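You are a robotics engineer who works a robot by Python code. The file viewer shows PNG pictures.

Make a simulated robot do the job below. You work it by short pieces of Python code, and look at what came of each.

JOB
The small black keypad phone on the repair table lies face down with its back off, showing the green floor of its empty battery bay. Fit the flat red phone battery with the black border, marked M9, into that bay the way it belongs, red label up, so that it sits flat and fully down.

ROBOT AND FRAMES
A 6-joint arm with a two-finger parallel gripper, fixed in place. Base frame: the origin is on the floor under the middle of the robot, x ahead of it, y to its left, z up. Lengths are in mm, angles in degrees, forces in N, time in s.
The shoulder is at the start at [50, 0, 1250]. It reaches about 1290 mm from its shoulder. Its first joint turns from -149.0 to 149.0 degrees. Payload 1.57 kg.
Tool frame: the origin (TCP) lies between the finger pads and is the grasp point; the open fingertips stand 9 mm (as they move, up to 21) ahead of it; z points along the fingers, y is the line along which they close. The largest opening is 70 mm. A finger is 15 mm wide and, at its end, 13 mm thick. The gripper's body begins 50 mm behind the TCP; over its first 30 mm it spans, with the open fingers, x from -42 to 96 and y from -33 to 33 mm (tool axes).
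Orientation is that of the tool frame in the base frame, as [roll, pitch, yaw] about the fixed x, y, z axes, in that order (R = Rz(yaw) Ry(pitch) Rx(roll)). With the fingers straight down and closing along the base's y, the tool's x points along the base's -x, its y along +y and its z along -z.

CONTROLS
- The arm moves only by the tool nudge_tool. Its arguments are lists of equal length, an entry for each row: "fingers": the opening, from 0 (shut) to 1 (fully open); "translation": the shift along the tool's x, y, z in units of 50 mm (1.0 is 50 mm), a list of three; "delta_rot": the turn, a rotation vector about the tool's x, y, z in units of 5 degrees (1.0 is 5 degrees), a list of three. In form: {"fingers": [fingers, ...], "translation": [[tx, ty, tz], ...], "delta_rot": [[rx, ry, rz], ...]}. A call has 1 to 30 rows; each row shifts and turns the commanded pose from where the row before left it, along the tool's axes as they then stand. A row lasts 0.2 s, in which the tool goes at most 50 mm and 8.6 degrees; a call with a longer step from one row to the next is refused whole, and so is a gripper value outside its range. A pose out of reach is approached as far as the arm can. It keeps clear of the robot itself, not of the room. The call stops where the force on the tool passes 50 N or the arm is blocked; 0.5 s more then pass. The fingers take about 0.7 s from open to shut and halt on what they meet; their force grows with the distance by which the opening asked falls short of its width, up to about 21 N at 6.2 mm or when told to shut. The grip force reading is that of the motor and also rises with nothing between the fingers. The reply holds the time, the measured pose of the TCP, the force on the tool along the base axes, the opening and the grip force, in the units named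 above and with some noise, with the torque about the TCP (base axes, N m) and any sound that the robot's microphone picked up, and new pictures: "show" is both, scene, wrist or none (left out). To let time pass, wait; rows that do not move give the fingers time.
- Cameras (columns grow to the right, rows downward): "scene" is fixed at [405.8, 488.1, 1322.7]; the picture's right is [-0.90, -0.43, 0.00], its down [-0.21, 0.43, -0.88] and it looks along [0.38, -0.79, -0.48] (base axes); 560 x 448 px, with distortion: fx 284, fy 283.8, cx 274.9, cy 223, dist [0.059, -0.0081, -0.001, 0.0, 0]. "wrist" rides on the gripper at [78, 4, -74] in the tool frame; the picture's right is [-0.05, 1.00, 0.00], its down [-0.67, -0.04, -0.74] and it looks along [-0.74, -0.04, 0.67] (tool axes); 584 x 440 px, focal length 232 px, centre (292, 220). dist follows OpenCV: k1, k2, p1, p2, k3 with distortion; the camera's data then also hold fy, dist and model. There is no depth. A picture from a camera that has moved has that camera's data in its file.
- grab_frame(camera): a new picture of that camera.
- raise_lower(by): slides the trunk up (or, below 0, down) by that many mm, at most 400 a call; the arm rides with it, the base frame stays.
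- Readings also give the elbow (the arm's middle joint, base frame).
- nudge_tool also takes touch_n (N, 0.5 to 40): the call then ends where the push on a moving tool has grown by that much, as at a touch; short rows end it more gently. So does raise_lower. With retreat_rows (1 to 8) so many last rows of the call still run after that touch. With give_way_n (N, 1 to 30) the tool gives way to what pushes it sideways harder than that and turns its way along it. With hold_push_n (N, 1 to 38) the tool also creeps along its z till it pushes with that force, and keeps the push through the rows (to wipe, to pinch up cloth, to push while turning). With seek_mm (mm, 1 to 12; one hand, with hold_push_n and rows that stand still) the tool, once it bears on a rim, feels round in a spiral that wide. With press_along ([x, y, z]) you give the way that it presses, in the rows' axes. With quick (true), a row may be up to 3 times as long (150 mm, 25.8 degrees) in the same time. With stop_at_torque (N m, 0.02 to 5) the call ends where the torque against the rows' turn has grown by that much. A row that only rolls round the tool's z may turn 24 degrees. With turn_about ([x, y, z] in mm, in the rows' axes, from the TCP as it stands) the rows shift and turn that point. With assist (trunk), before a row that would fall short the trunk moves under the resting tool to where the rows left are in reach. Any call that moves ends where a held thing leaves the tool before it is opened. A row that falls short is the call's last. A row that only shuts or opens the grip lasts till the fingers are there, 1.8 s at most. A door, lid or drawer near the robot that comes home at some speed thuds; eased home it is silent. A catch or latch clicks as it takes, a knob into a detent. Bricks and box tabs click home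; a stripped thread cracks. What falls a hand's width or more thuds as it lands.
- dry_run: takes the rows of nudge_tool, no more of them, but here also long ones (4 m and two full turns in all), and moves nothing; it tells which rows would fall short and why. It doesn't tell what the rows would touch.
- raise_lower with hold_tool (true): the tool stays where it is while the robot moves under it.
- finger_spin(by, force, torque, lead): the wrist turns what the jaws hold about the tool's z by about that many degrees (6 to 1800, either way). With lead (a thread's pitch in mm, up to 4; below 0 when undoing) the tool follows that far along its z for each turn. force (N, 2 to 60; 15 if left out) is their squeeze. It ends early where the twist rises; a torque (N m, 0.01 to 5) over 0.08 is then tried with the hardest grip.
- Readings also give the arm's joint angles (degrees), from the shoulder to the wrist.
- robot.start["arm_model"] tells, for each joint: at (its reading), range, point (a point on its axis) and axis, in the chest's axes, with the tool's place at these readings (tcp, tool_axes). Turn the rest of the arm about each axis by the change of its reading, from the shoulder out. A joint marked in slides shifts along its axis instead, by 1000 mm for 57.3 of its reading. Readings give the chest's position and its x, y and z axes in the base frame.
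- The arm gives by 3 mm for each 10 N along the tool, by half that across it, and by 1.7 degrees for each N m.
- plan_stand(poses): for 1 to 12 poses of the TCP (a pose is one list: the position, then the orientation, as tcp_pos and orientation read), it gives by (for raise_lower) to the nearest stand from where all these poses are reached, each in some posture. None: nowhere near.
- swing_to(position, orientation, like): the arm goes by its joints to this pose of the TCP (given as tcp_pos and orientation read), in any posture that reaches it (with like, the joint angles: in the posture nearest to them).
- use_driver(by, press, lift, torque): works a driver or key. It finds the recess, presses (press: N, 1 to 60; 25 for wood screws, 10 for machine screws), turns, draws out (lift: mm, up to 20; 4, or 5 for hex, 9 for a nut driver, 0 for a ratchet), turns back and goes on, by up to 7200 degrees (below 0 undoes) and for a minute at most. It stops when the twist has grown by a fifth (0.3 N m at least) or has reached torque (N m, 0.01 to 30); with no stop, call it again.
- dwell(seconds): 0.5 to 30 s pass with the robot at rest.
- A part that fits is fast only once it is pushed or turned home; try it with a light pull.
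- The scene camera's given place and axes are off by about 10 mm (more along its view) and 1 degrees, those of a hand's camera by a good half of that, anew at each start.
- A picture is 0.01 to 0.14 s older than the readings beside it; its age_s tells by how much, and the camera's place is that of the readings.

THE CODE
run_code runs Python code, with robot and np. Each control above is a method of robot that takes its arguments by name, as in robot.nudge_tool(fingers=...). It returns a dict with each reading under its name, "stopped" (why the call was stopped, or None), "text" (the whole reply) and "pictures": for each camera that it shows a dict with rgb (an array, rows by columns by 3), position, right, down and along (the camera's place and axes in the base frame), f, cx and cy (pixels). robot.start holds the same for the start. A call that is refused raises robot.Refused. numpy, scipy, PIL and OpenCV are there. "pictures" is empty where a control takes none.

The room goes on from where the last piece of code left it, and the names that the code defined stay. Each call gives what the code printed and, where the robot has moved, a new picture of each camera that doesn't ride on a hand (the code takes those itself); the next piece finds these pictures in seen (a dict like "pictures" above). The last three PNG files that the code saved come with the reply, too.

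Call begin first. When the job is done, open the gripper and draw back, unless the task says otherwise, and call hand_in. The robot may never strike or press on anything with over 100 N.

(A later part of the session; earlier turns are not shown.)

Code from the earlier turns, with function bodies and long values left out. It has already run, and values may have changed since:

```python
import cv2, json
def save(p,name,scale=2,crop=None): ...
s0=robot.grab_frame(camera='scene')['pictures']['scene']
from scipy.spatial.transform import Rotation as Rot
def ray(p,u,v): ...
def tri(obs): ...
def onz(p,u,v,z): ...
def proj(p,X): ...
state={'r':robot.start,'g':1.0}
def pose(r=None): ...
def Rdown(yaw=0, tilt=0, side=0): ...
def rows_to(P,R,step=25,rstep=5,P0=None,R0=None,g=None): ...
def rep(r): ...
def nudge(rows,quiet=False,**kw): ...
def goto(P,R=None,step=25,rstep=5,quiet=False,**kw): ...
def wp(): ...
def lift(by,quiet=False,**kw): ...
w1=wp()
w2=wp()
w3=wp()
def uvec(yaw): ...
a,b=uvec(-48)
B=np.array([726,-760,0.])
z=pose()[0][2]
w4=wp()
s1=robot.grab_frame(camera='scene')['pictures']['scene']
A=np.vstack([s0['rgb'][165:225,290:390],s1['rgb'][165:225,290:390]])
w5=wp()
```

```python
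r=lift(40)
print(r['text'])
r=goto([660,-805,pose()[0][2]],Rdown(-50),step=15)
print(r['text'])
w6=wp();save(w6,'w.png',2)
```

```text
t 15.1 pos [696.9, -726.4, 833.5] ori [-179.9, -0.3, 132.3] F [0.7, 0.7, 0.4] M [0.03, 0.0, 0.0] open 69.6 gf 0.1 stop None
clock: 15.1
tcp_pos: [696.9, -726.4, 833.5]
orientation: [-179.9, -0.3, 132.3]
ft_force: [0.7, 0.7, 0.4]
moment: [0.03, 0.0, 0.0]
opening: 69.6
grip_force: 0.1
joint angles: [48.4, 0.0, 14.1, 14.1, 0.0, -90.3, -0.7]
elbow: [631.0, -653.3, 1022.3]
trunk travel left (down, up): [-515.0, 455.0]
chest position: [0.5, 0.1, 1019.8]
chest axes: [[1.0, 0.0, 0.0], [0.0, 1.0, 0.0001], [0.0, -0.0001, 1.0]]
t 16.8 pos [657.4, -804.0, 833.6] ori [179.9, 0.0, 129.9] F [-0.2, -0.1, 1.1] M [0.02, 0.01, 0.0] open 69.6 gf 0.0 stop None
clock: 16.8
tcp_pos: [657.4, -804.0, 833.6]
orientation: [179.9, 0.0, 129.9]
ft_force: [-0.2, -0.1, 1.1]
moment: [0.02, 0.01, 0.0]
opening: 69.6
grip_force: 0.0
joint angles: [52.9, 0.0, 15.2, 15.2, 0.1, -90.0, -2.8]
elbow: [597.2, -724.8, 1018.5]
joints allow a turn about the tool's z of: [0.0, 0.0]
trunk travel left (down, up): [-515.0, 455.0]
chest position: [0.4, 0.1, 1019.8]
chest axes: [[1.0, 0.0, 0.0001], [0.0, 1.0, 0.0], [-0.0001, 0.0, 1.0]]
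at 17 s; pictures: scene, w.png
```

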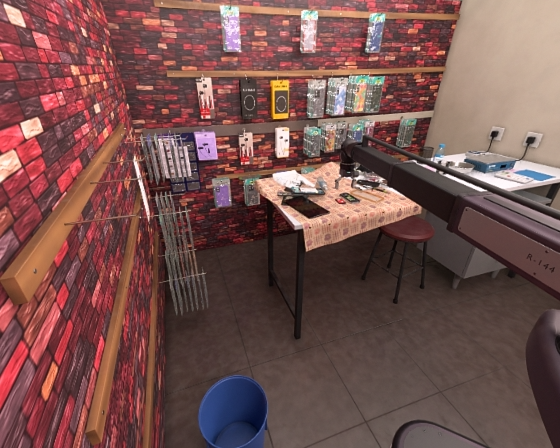

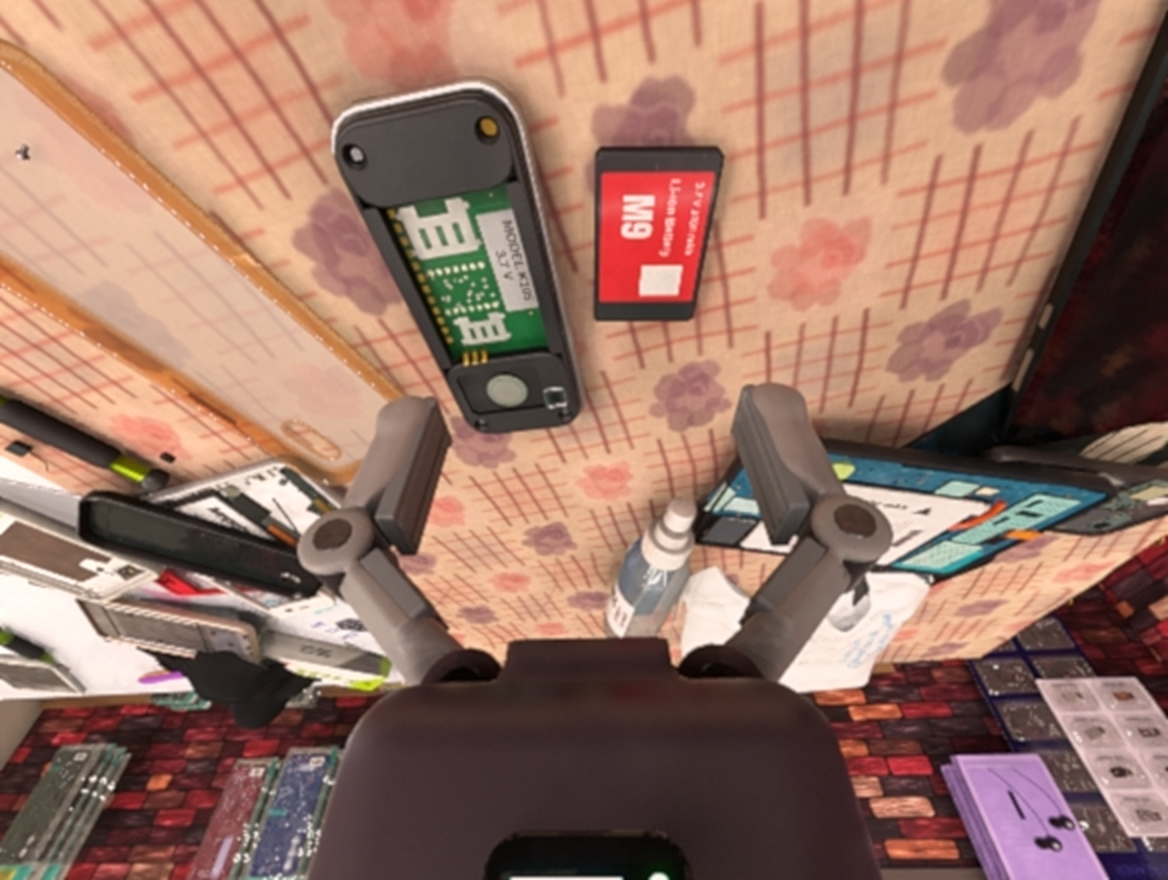

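```python
L=186.0
def rows_k(P,R,step=20,rstep=5,g=None):
    # rows whose height follows the arm's own constraint (wrist height fixed)
    P0,R0=pose();P=np.array(P,float)
    zw=P0[2]-L*R0[2,2]
    rv=Rot.from_matrix(R0.T@R).as_rotvec()
    n=max(1,int(np.ceil(max(np.linalg.norm(P[:2]-P0[:2])/step,np.degrees(np.linalg.norm(rv))/rstep))))
    T=[];D=[];Pp=P0;Rp=R0
    for i in range(1,n+1):
        Ri=R0@Rot.from_rotvec(rv*i/n).as_matrix()
        Pi=P0+(P-P0)*i/n;Pi[2]=zw+L*Ri[2,2]
        T.append((Rp.T@(Pi-Pp)/50).tolist());D.append((np.degrees(rv)/n/5).tolist());Pp,Rp=Pi,Ri
    return dict(fingers=[state['g'] if g is None else g]*n,translation=T,delta_rot=D)
def level(P,R=None,step=20,rstep=5,quiet=False,**kw):
    if R is None:R=pose()[1]
    rows=rows_k(P,R,step,rstep);n=len(rows['fingers'])
    for i in range(0,n,30):
        r=nudge({k:v[i:i+30] for k,v in rows.items()},quiet=quiet,**kw)
        if 'out of reach' in r['text']: print('SHORT',[l for l in r['text'].split('\n') if 'reach' in l])
        if r['stopped']:break
    return r
def go(P,R,quiet=False,**kw):
    P0,R0=pose();dz=(P[2]-L*R[2,2])-(P0[2]-L*R0[2,2])
    if dz>1: lift(dz,quiet=True)
    r=level(P,R,quiet=True,**kw)
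    dz=P[2]-pose()[0][2]
    if abs(dz)>1.5: r=lift(dz,quiet=True)
    if not quiet: rep(r)
    return r
views=[]
def snap(name=None,n=3):
    r=robot.dwell(seconds=0.5);state['r']=r
    ps=[wp() for i in range(n)]
    p=dict(ps[-1]);p['rgb']=np.mean([q['rgb'] for q in ps],0).round().astype(np.uint8)
    p['P'],p['R']=pose(r);p['open']=r['opening'];p['j']=r['joint angles']
    views.append(p)
    if name: save(p,name,2)
    return p
for i in range(4):
    r=robot.dwell(seconds=0.5);rep(r);print(wp()['position'])
v=snap()
for yaw in (-95,-140,-185,-215):
    go([655,-805,834],Rdown(yaw));v=snap('y%d.png'%-yaw)
    print(state['r']['joint angles'])
```

```text
t 17.3 pos [657.5, -803.9, 833.6] ori [179.9, 0.0, 129.9] F [-0.2, -0.5, -0.6] M [-0.01, -0.01, 0.01] open 69.6 gf 0.0 stop None
[ 611.3 -740.8  906.5]
t 17.8 pos [657.5, -803.9, 833.6] ori [179.9, 0.0, 129.9] F [-0.4, -0.7, 0.2] M [0.03, -0.01, 0.01] open 69.6 gf 0.0 stop None
[ 611.3 -740.8  906.5]
t 18.3 pos [657.5, -803.9, 833.6] ori [179.9, 0.0, 129.9] F [-0.1, 0.6, -0.3] M [0.03, 0.01, 0.0] open 69.6 gf 0.0 stop None
[ 611.3 -740.8  906.5]
t 18.8 pos [657.5, -803.9, 833.6] ori [179.9, 0.0, 129.9] F [0.2, -0.5, 0.3] M [0.01, 0.01, 0.0] open 69.6 gf 0.0 stop None
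[ 611.3 -740.8  906.5]
t 21.5 pos [656.9, -806.1, 833.4] ori [179.9, 0.0, 84.9] F [-0.4, -0.3, 0.1] M [-0.02, -0.01, 0.01] open 69.6 gf 0.1 stop None
[53.0, 0.0, 15.1, 15.1, 0.1, -90.0, 42.1]
t 24.2 pos [654.3, -804.1, 833.4] ori [-180.0, -0.1, 39.7] F [0.5, 0.3, -0.2] M [0.01, -0.01, 0.01] open 69.6 gf 0.1 stop None
[53.1, 0.0, 15.1, 15.1, 0.1, -90.0, 87.1]
t 26.8 pos [654.5, -805.7, 834.0] ori [-180.0, -0.1, -5.0] F [0.2, -1.1, 0.4] M [-0.02, 0.0, 0.0] open 69.6 gf 0.1 stop None
[53.1, 0.0, 15.1, 15.1, 0.1, -90.0, 131.8]
t 28.9 pos [654.9, -804.5, 833.4] ori [-179.9, 0.0, -34.9] F [0.2, 0.2, 0.0] M [0.0, 0.02, 0.03] open 69.6 gf 0.1 stop None
[53.1, 0.0, 15.1, 15.1, 0.1, -90.0, 161.9]
at 29 s; pictures: scene, y140.png, y185.png, y215.png
```

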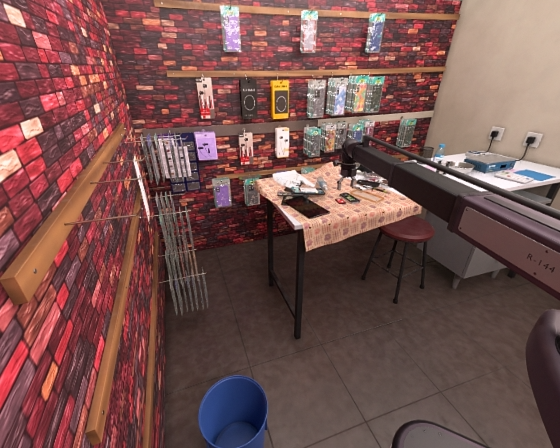

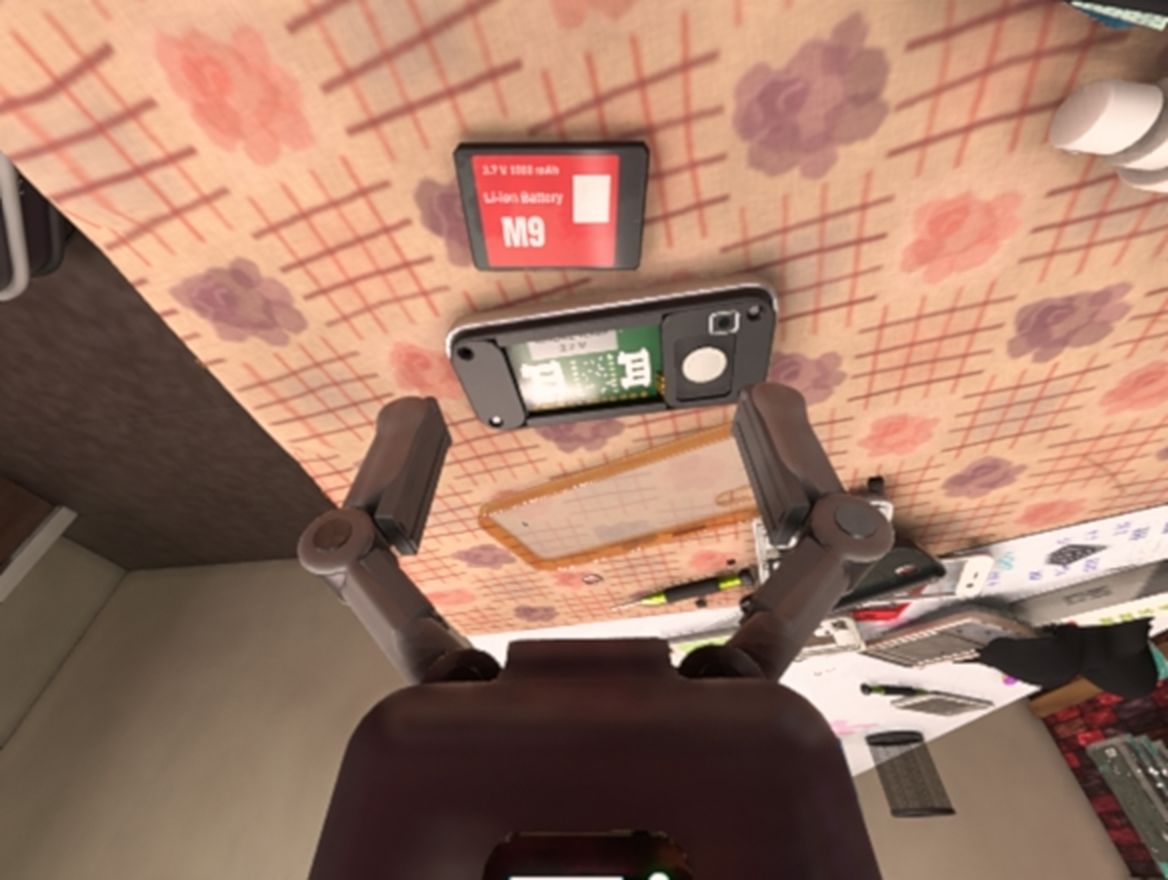

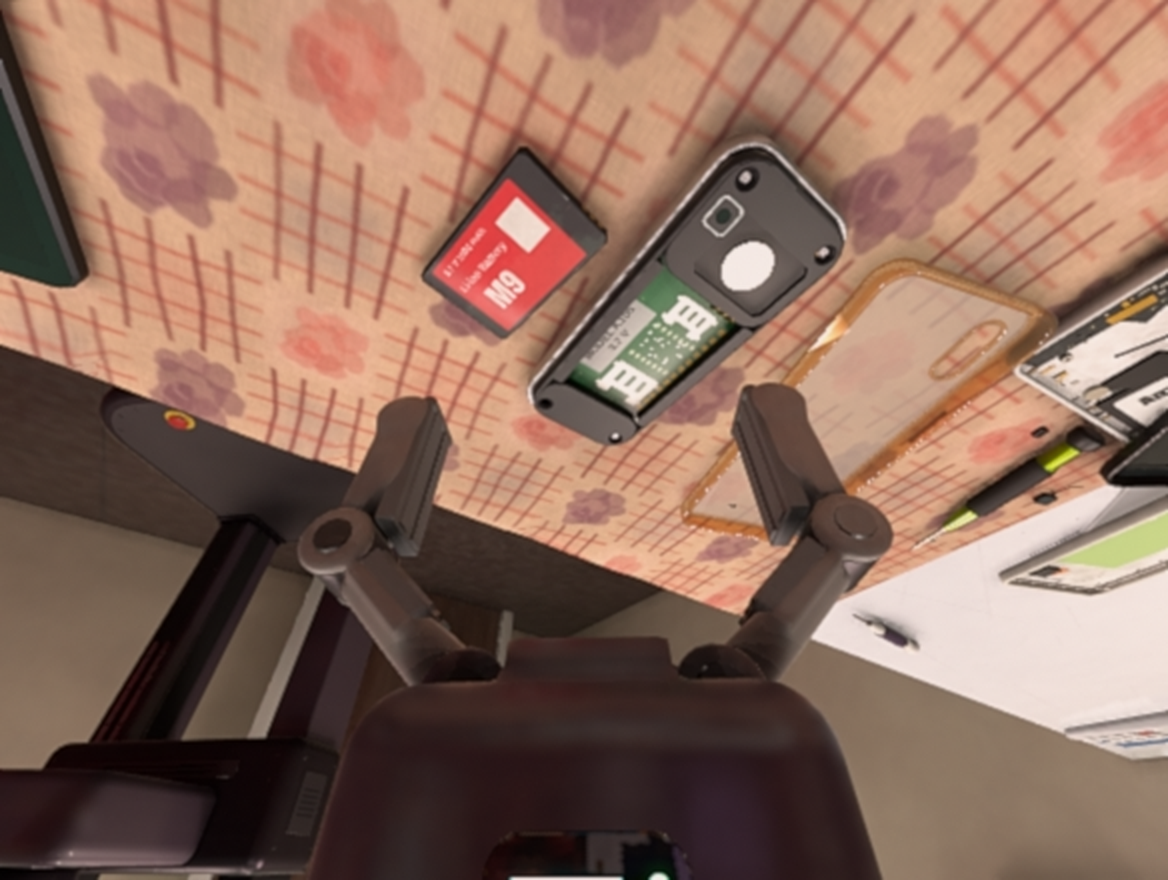

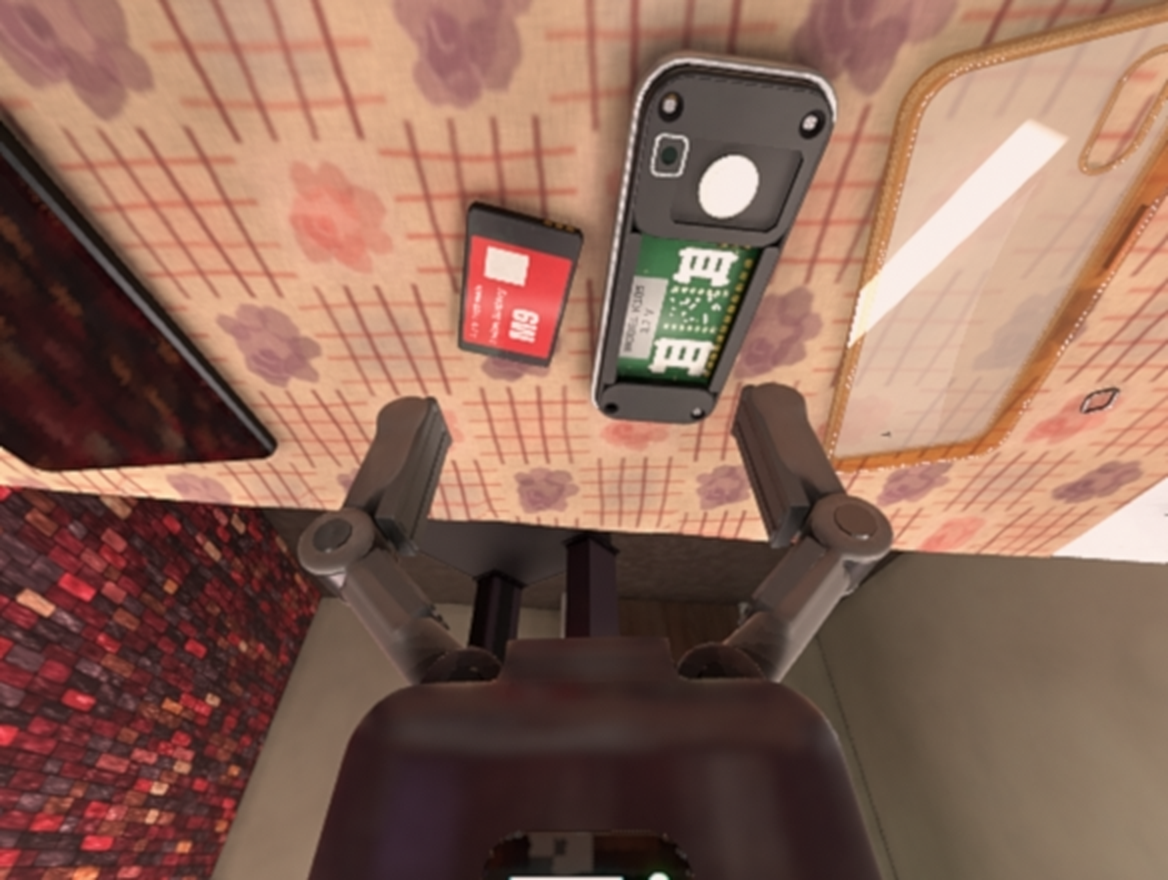

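```python
go([672,-825,800],Rdown(-215));v=snap('a.png')
save(v,'b.png',6,(200,120,400,280))
go([625,-800,800],Rdown(-215));v=snap()
save(v,'c.png',5,(190,0,410,240))
```

```text
t 31.1 pos [671.3, -825.1, 799.3] ori [-179.9, 0.0, -34.8] F [0.0, -0.1, -0.3] M [0.0, -0.01, -0.04] open 69.6 gf 0.1 stop None
t 32.7 pos [623.3, -800.0, 799.7] ori [-180.0, -0.1, -35.4] F [-0.2, -0.3, 0.7] M [0.0, 0.01, 0.02] open 69.6 gf 0.1 stop None
at 33 s; pictures: scene, a.png, b.png, c.png
```

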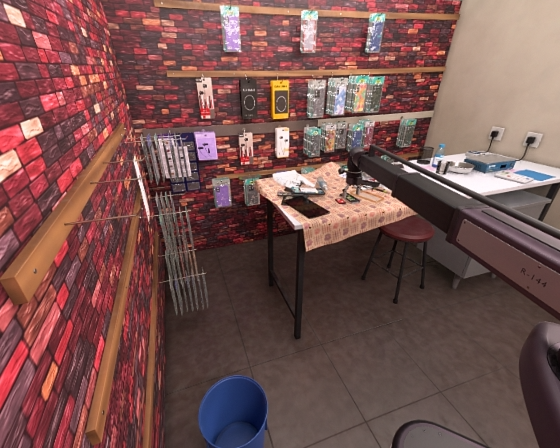

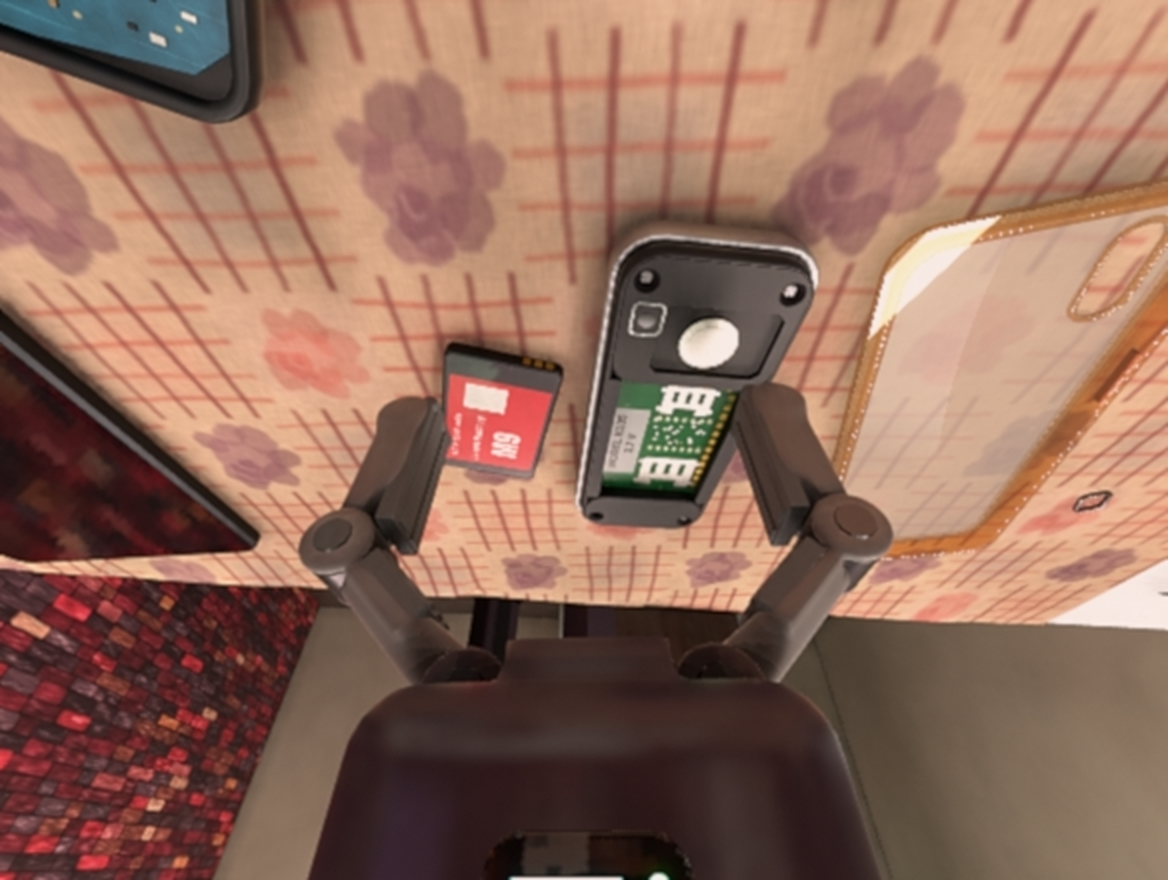

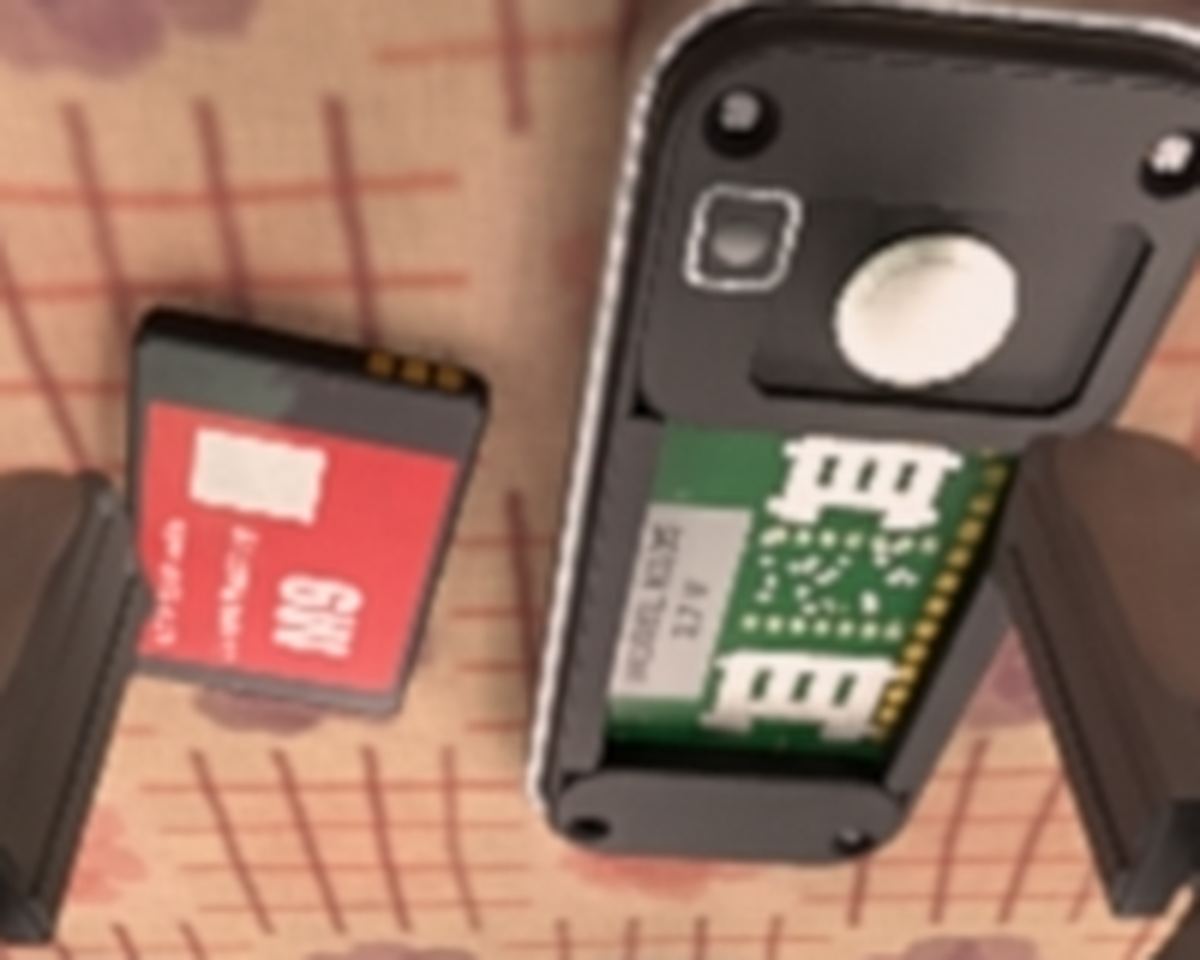

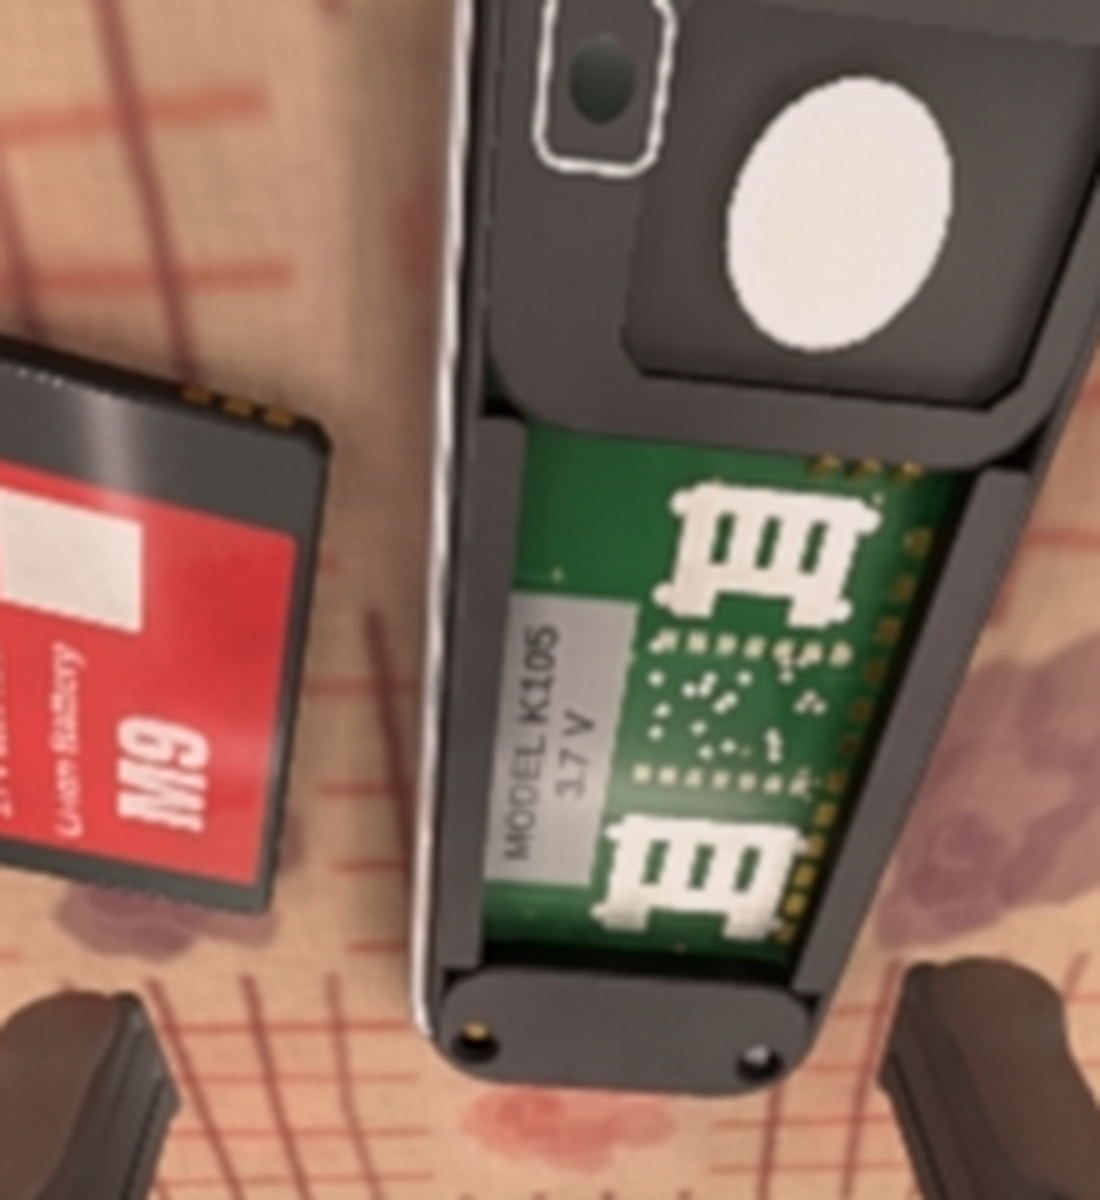

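```python
go([630,-815,800],Rdown(-140));v=snap()
go([610,-835,800],Rdown(-140));v=snap('a.png')
go([650,-840,800],Rdown(-50));v=snap()
go([665,-860,800],Rdown(-50));v=snap('b.png')
go([690,-810,800],Rdown(-50));v=snap()
go([640,-815,830],Rdown(-50,-20));v=snap('c.png')
print(state['r']['text'])
```

```text
t 36.7 pos [633.4, -814.9, 801.2] ori [179.7, 0.1, 39.9] F [0.0, 0.4, 0.5] M [-0.03, -0.01, -0.02] open 69.6 gf 0.1 stop None
t 38.1 pos [610.5, -835.4, 801.4] ori [-179.8, 0.0, 40.2] F [-0.6, 0.8, 0.3] M [0.01, 0.0, 0.04] open 69.6 gf 0.1 stop None
t 42.7 pos [649.1, -839.4, 799.9] ori [-179.9, -0.1, 130.1] F [0.1, 0.6, 0.5] M [0.02, 0.0, 0.02] open 69.6 gf 0.0 stop None
t 44.0 pos [665.7, -859.9, 801.4] ori [179.6, 0.0, 130.0] F [0.1, -0.4, 0.6] M [0.02, 0.01, -0.01] open 69.6 gf 0.0 stop None
t 45.4 pos [688.6, -809.2, 800.1] ori [-179.8, 0.0, 130.1] F [0.0, 0.2, 0.6] M [0.01, 0.0, 0.01] open 69.6 gf 0.1 stop None
t 48.1 pos [640.0, -814.2, 830.1] ori [179.9, 20.0, 130.0] F [-0.4, 0.4, 0.0] M [0.02, -0.02, -0.01] open 69.6 gf 0.0 stop None
clock: 48.6
tcp_pos: [640.1, -814.0, 830.4]
orientation: [179.9, 20.0, 130.0]
ft_force: [-0.4, 0.8, 0.3]
mean force: [-0.16, 0.26, -0.2]
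moment: [0.0, -0.01, -0.01]
opening: 69.6
grip_force: 0.1
joint angles: [54.4, 0.0, 13.2, 13.2, 1.7, -70.1, -4.7]
elbow: [541.2, -686.6, 1004.4]
trunk travel left (down, up): [-500.0, 470.0]
chest position: [-0.8, -0.3, 1004.1]
chest axes: [[1.0, 0.0, 0.0001], [0.0, 1.0, 0.0], [-0.0001, 0.0, 1.0]]
at 49 s; pictures: scene, a.png, b.png, c.png
```

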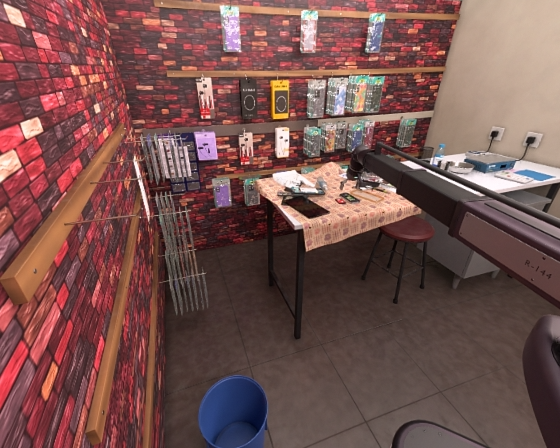

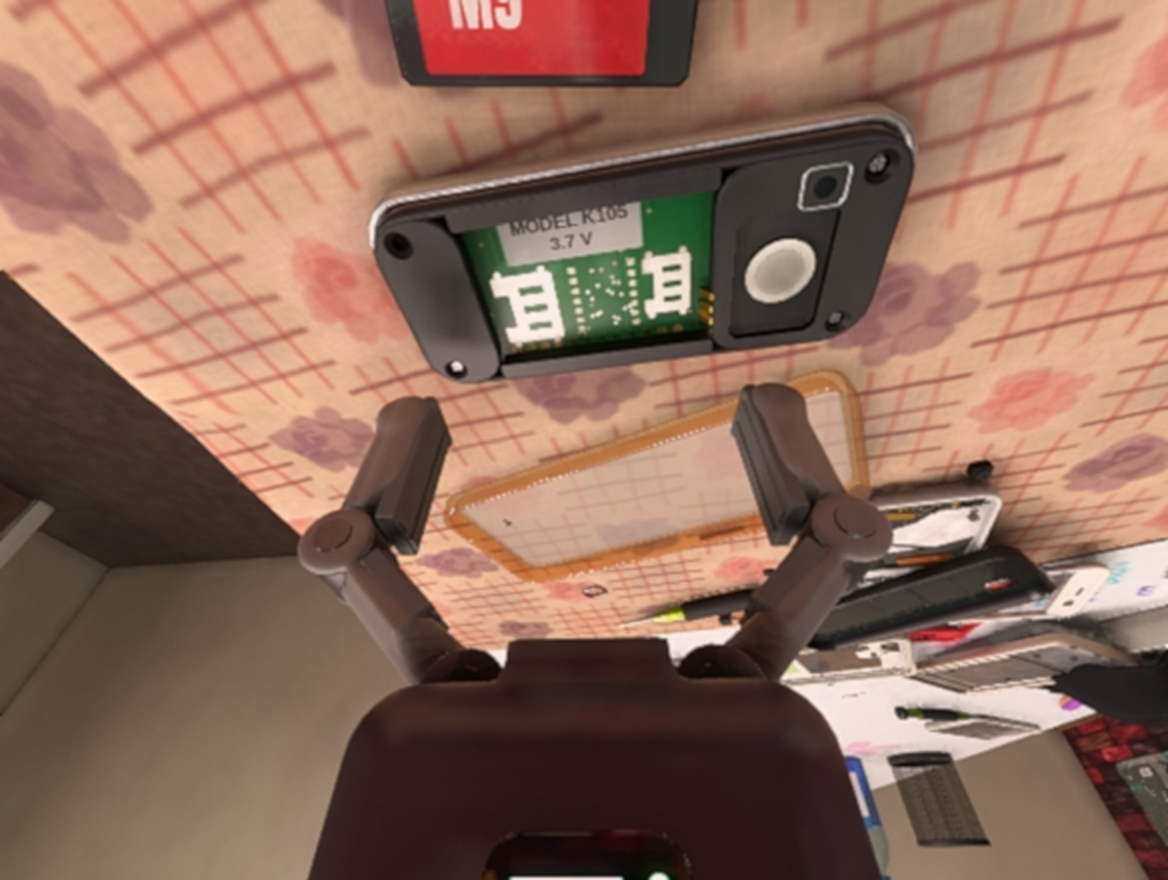

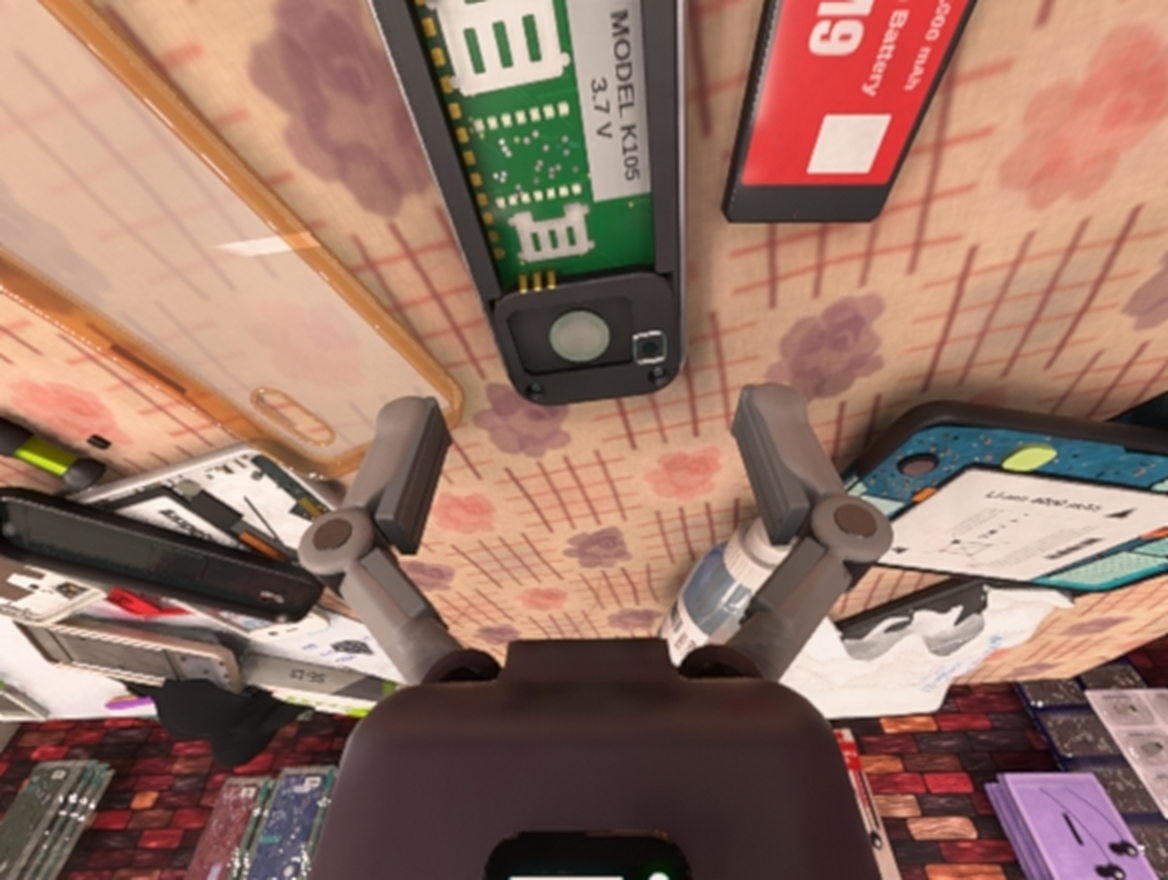

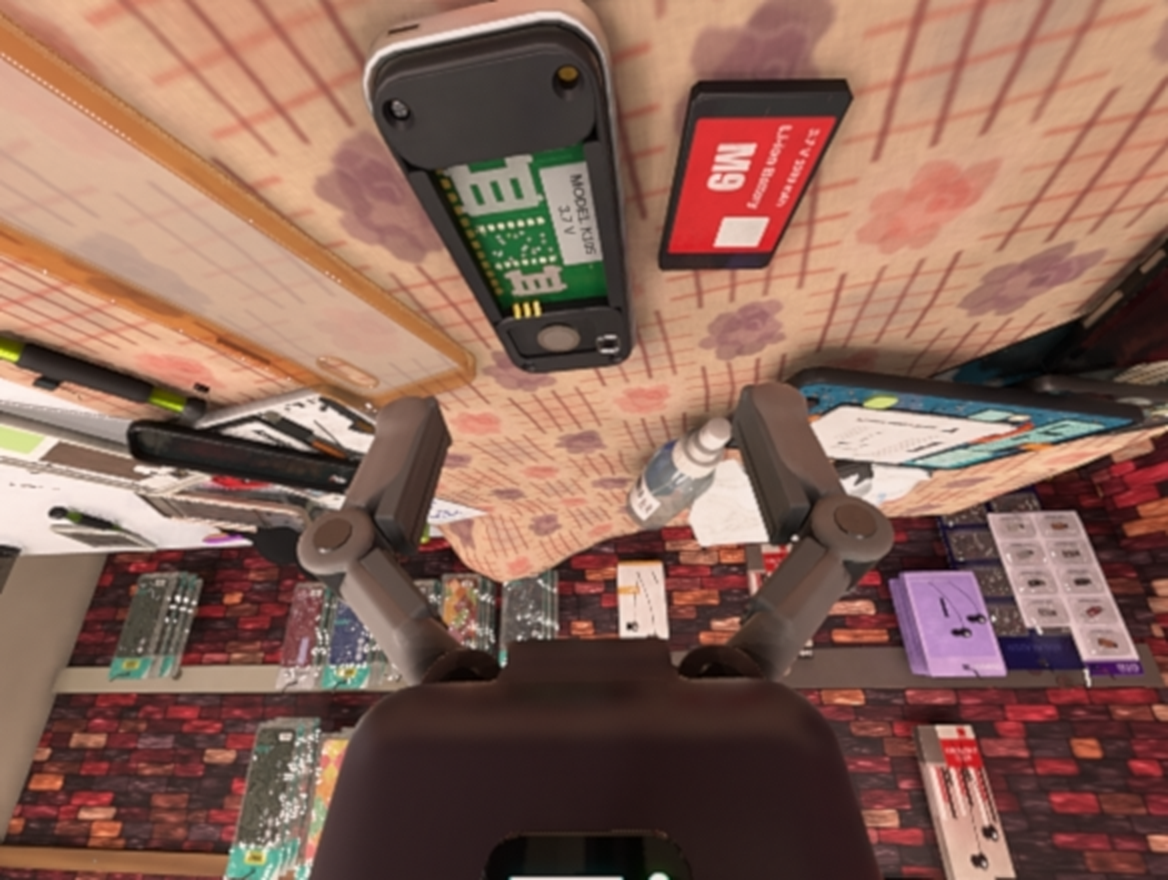

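```python
go([625,-800,815],Rdown(-50,25));v=snap('a.png');print(state['r']['joint angles'])
go([612,-795,797],Rdown(-50,25));v=snap('b.png')
go([645,-815,830],Rdown(-50,5,15));v=snap()
go([645,-815,830],Rdown(-50,5,-15));v=snap()
go([655,-810,830],Rdown(-10,0,0));v=snap()
go([655,-810,830],Rdown(30,0,0));v=snap('c.png')
go([655,-810,830],Rdown(-50,0,0));v=snap()
for v in views:
    R=v['R'];print((R.T@(v['position']-v['P'])).round(2),(R.T@v['right']).round(4),(R.T@v['along']).round(4))
```

```text
t 51.8 pos [626.3, -801.3, 814.9] ori [-179.8, -25.0, 130.1] F [-0.6, -0.5, -0.5] M [0.01, -0.03, 0.0] open 69.6 gf 0.1 stop None
[53.9, 0.0, 16.8, 16.8, -2.0, -114.9, -4.5]
t 53.7 pos [612.8, -795.3, 797.4] ori [-179.9, -25.0, 130.0] F [1.2, 0.3, 0.1] M [0.02, -0.01, -0.03] open 69.6 gf 0.1 stop None
t 56.5 pos [645.4, -814.8, 828.7] ori [-165.1, -5.0, 129.8] F [-0.2, 0.0, 0.5] M [0.02, 0.0, -0.05] open 69.6 gf 0.0 stop None
t 59.2 pos [644.8, -815.0, 831.0] ori [164.9, -5.0, 129.8] F [0.4, -0.4, 1.5] M [0.02, 0.03, -0.03] open 69.6 gf 0.0 stop None
t 63.0 pos [655.6, -810.8, 832.1] ori [180.0, 0.4, 170.1] F [0.6, 1.3, -0.2] M [0.01, 0.01, 0.01] open 69.6 gf 0.0 stop None
t 65.6 pos [654.3, -810.1, 829.5] ori [179.7, 0.1, -150.0] F [-0.3, -0.2, -0.3] M [0.03, -0.03, 0.01] open 69.6 gf 0.0 stop None
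t 69.6 pos [655.0, -810.0, 830.6] ori [-179.9, 0.2, 130.2] F [-0.3, 0.5, 0.8] M [-0.02, 0.0, 0.03] open 69.6 gf 0.0 stop None
[ 78.04   5.16 -72.89] [-5.460e-02  9.985e-01  4.000e-04] [-0.7428 -0.0409  0.6682]
[ 79.39   4.39 -73.29] [-0.0544  0.9985  0.0012] [-0.7417 -0.0412  0.6694]
[ 77.89   4.63 -74.  ] [-5.240e-02  9.987e-01  5.000e-04] [-0.7433 -0.0394  0.6678]
[ 78.22   4.04 -73.21] [-0.0561  0.9984 -0.0017] [-0.7433 -0.0406  0.6678]
[ 79.46   4.19 -73.01] [-0.054   0.9985  0.001 ] [-0.7421 -0.0407  0.6691]
[ 78.91   4.94 -73.91] [-5.510e-02  9.984e-01  3.000e-04] [-0.7439 -0.0413  0.667 ]
[ 79.79   3.5  -74.46] [-0.0532  0.9987  0.0028] [-0.7446 -0.0415  0.6661]
[ 78.81   2.45 -72.27] [-0.0501  0.9988 -0.0041] [-0.7433 -0.0346  0.6681]
[ 77.32   4.59 -71.51] [-0.0532  0.9986  0.003 ] [-0.744  -0.0417  0.6669]
[ 79.38   3.18 -73.22] [-0.0525  0.9986 -0.001 ] [-0.7432 -0.0383  0.668 ]
[ 78.69   3.48 -71.28] [-0.0535  0.9986  0.0021] [-0.7444 -0.0413  0.6665]
[ 78.43   4.08 -73.41] [-0.0553  0.9985  0.002 ] [-0.7433 -0.0425  0.6676]
[ 78.39   3.05 -73.65] [-5.430e-02  9.986e-01 -6.000e-04] [-0.7432 -0.0399  0.6679]
[ 78.67   2.56 -74.1 ] [-5.290e-02  9.986e-01 -9.000e-04] [-0.7451 -0.0389  0.6659]
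[ 79.39   4.33 -71.78] [-5.400e-02  9.985e-01  6.000e-04] [-0.7443 -0.0407  0.6667]
[ 77.26   3.47 -73.71] [-5.460e-02  9.985e-01  1.000e-04] [-0.7446 -0.0408  0.6663]
[ 78.8    3.33 -73.06] [-5.310e-02  9.985e-01 -5.000e-04] [-0.7439 -0.0392  0.6672]
[ 78.65   5.07 -71.55] [-5.490e-02  9.984e-01  3.000e-04] [-0.7441 -0.0411  0.6668]
[ 79.42   4.49 -74.32] [-5.390e-02  9.986e-01  5.000e-04] [-0.7439 -0.0404  0.6669]
[ 78.11   3.79 -73.68] [-0.0548  0.9984 -0.0021] [-0.7427 -0.0395  0.6684]
at 70 s; pictures: scene, a.png, b.png, c.png
```

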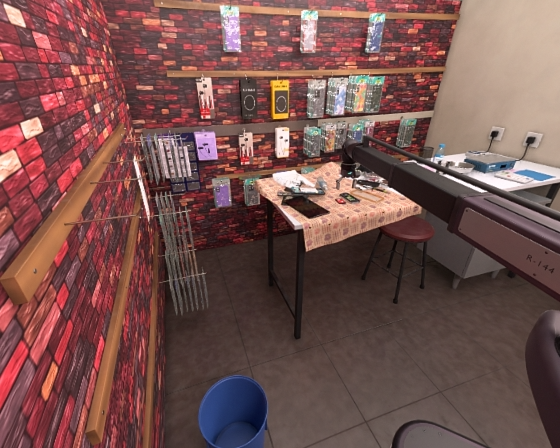

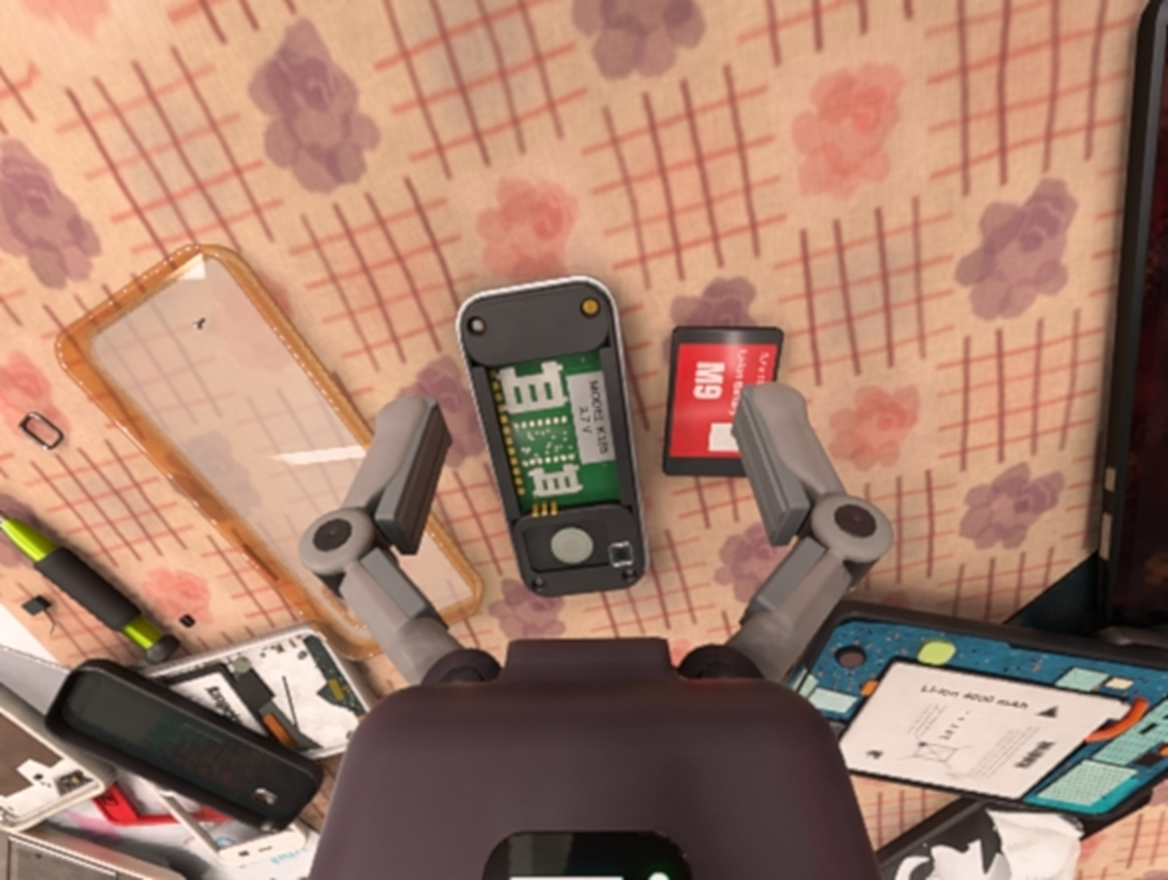

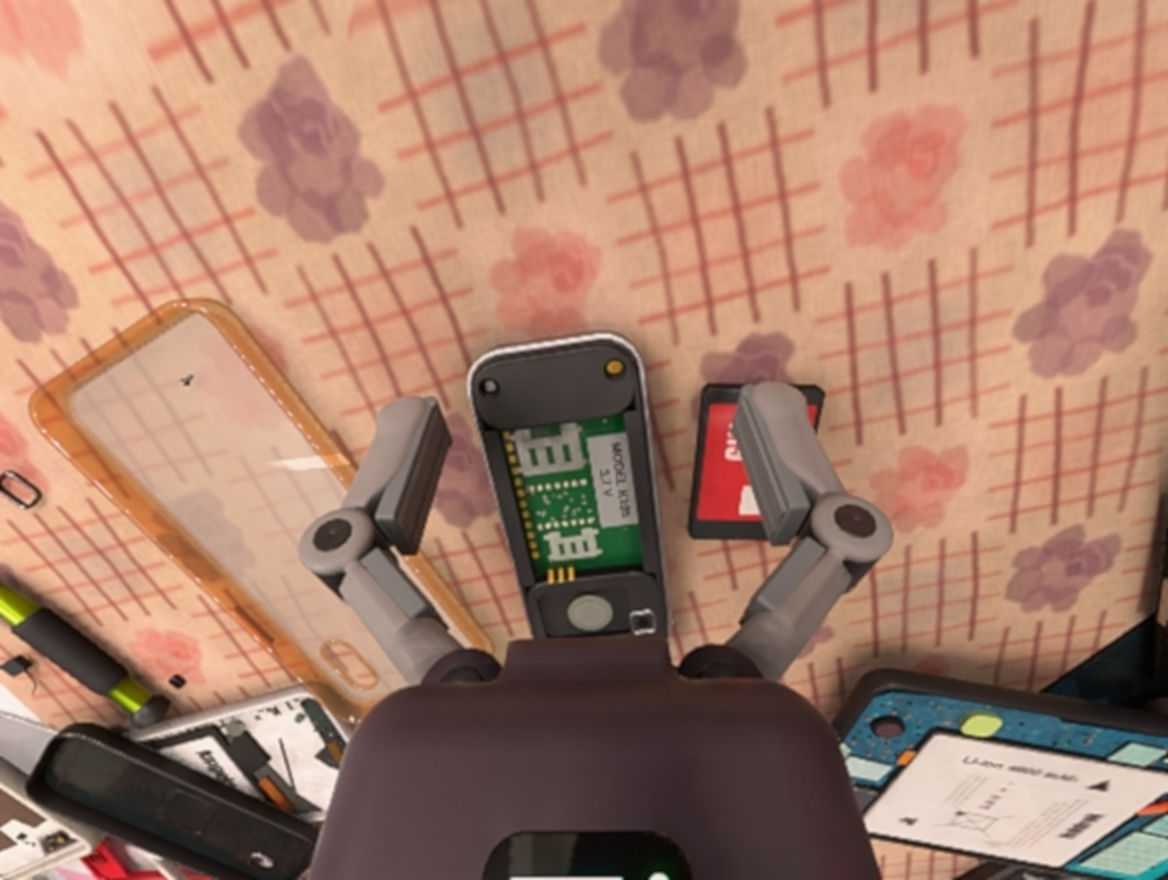

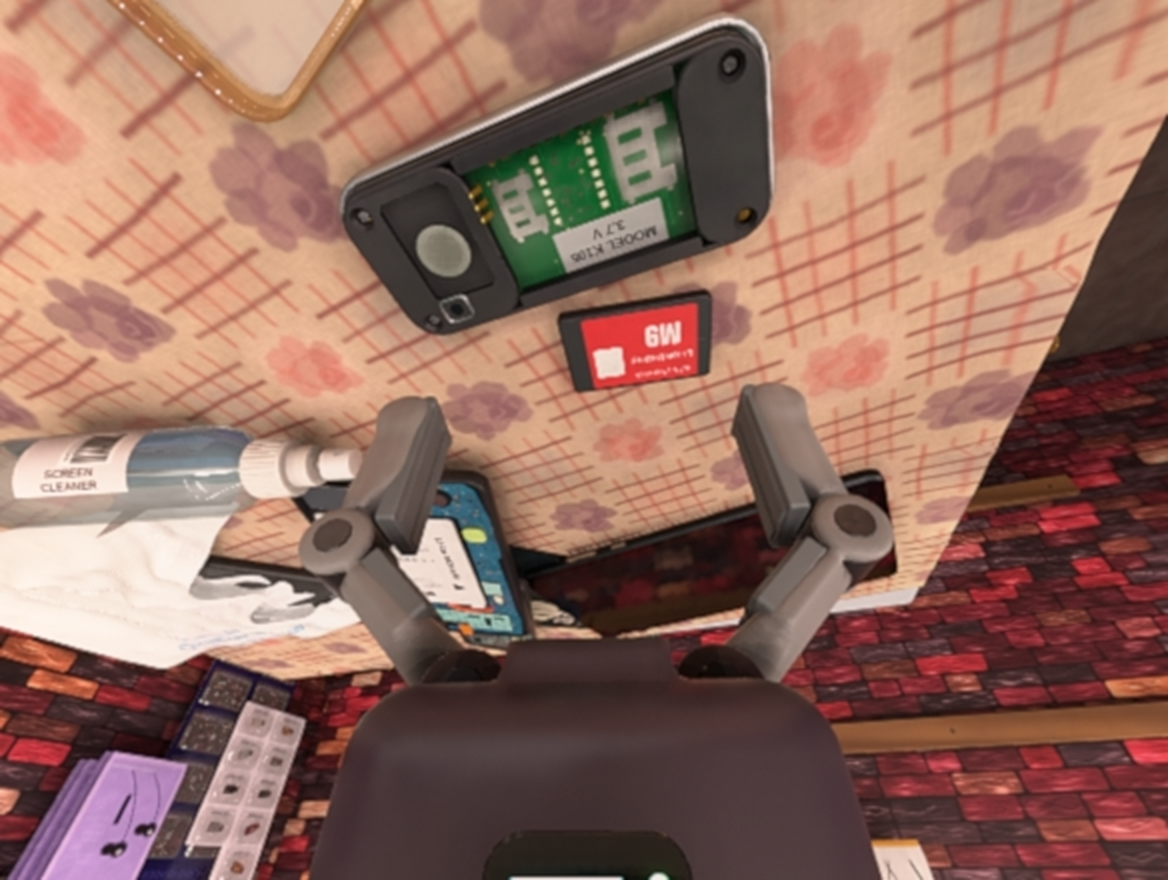

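```python
from scipy.optimize import least_squares
from scipy.sparse import lil_matrix
import time
def camR(p): return np.stack([p['right'],p['down'],p['along']],1)
Rc0=Rot.from_matrix(np.array([v['R'].T@camR(v) for v in views])).mean().as_matrix()
tc0=np.mean([v['R'].T@(v['position']-v['P']) for v in views],0)
print(tc0,Rc0)
def fuse(v):
    R2=Rot.from_matrix(camR(v)).as_matrix()@Rc0.T
    R=Rot.from_matrix(np.array([v['R'],R2])).mean().as_matrix()
    P2=v['position']-R2@tc0
    v['Pf']=(v['P']+P2)/2;v['Rf']=R
for v in views: fuse(v)
gm=np.full((440,584),255,np.uint8)
cv2.fillPoly(gm,[np.array([(185,195),(225,195),(230,220),(213,280),(250,315),(340,315),(380,275),(362,215),(368,188),(408,188),(450,255),(450,285),(405,345),(445,440),(150,440),(180,345),(195,335),(146,285),(146,255)],np.int32)],0)
F=231.6
cal=dict(Rc=Rc0.copy(),tc=tc0.copy(),f=F,zt=757.)
def mkcam(P,R):
    Rw=R@cal['Rc'];return dict(position=P+R@cal['tc'],right=Rw[:,0],down=Rw[:,1],along=Rw[:,2],f=cal['f'],cx=cal.get('cx',292.),cy=cal.get('cy',220.))
def projN(c,X):
    d=np.asarray(X,float)-c['position'];z=d@c['along']
    return np.stack([c['cx']+c['f']*(d@c['right'])/z,c['cy']+c['f']*(d@c['down'])/z],-1),z
def ortho(img,c,O,ex,ey,W,H,res,mask=None,interp=cv2.INTER_CUBIC):
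    jj,ii=np.meshgrid(np.arange(W),np.arange(H))
    X=O+jj[...,None]*res*ex+ii[...,None]*res*ey
    uv,z=projN(c,X);uv=uv.astype(np.float32);uv[z<=1]=-100
    o=cv2.remap(img,uv[...,0],uv[...,1],interp)
    if mask is None:return o
    m=cv2.remap(mask,uv[...,0],uv[...,1],cv2.INTER_NEAREST)
    return o,m
for v in views: v['Pe'],v['Re']=v['Pf'].copy(),v['Rf'].copy();v['cam']=mkcam(v['Pe'],v['Re'])
RES=0.5;NO=720;EX=np.array([1.,0,0]);EY=np.array([0,-1.,0])
def Oo(): return np.array([650-180,-810+180,cal['zt']])
def orth(v):
    o,m=ortho(v['rgb'],v['cam'],Oo(),EX,EY,NO,NO,RES,v.get('mask',gm));return o,m
ims=[orth(v) for v in views]
save(np.vstack([np.hstack([ims[i][0] for i in (0,2)]),np.hstack([ims[i][0] for i in (4,13)])]),'a.png',0.8)
```

```text
[ 78.65010574   3.93552579 -73.11474086] [[-5.38404513e-02 -6.66468552e-01 -7.43586494e-01]
 [ 9.98549533e-01 -3.57947737e-02 -4.02189481e-02]
 [ 1.88153830e-04 -7.44673353e-01  6.67429069e-01]]
at 70 s; pictures: a.png
```

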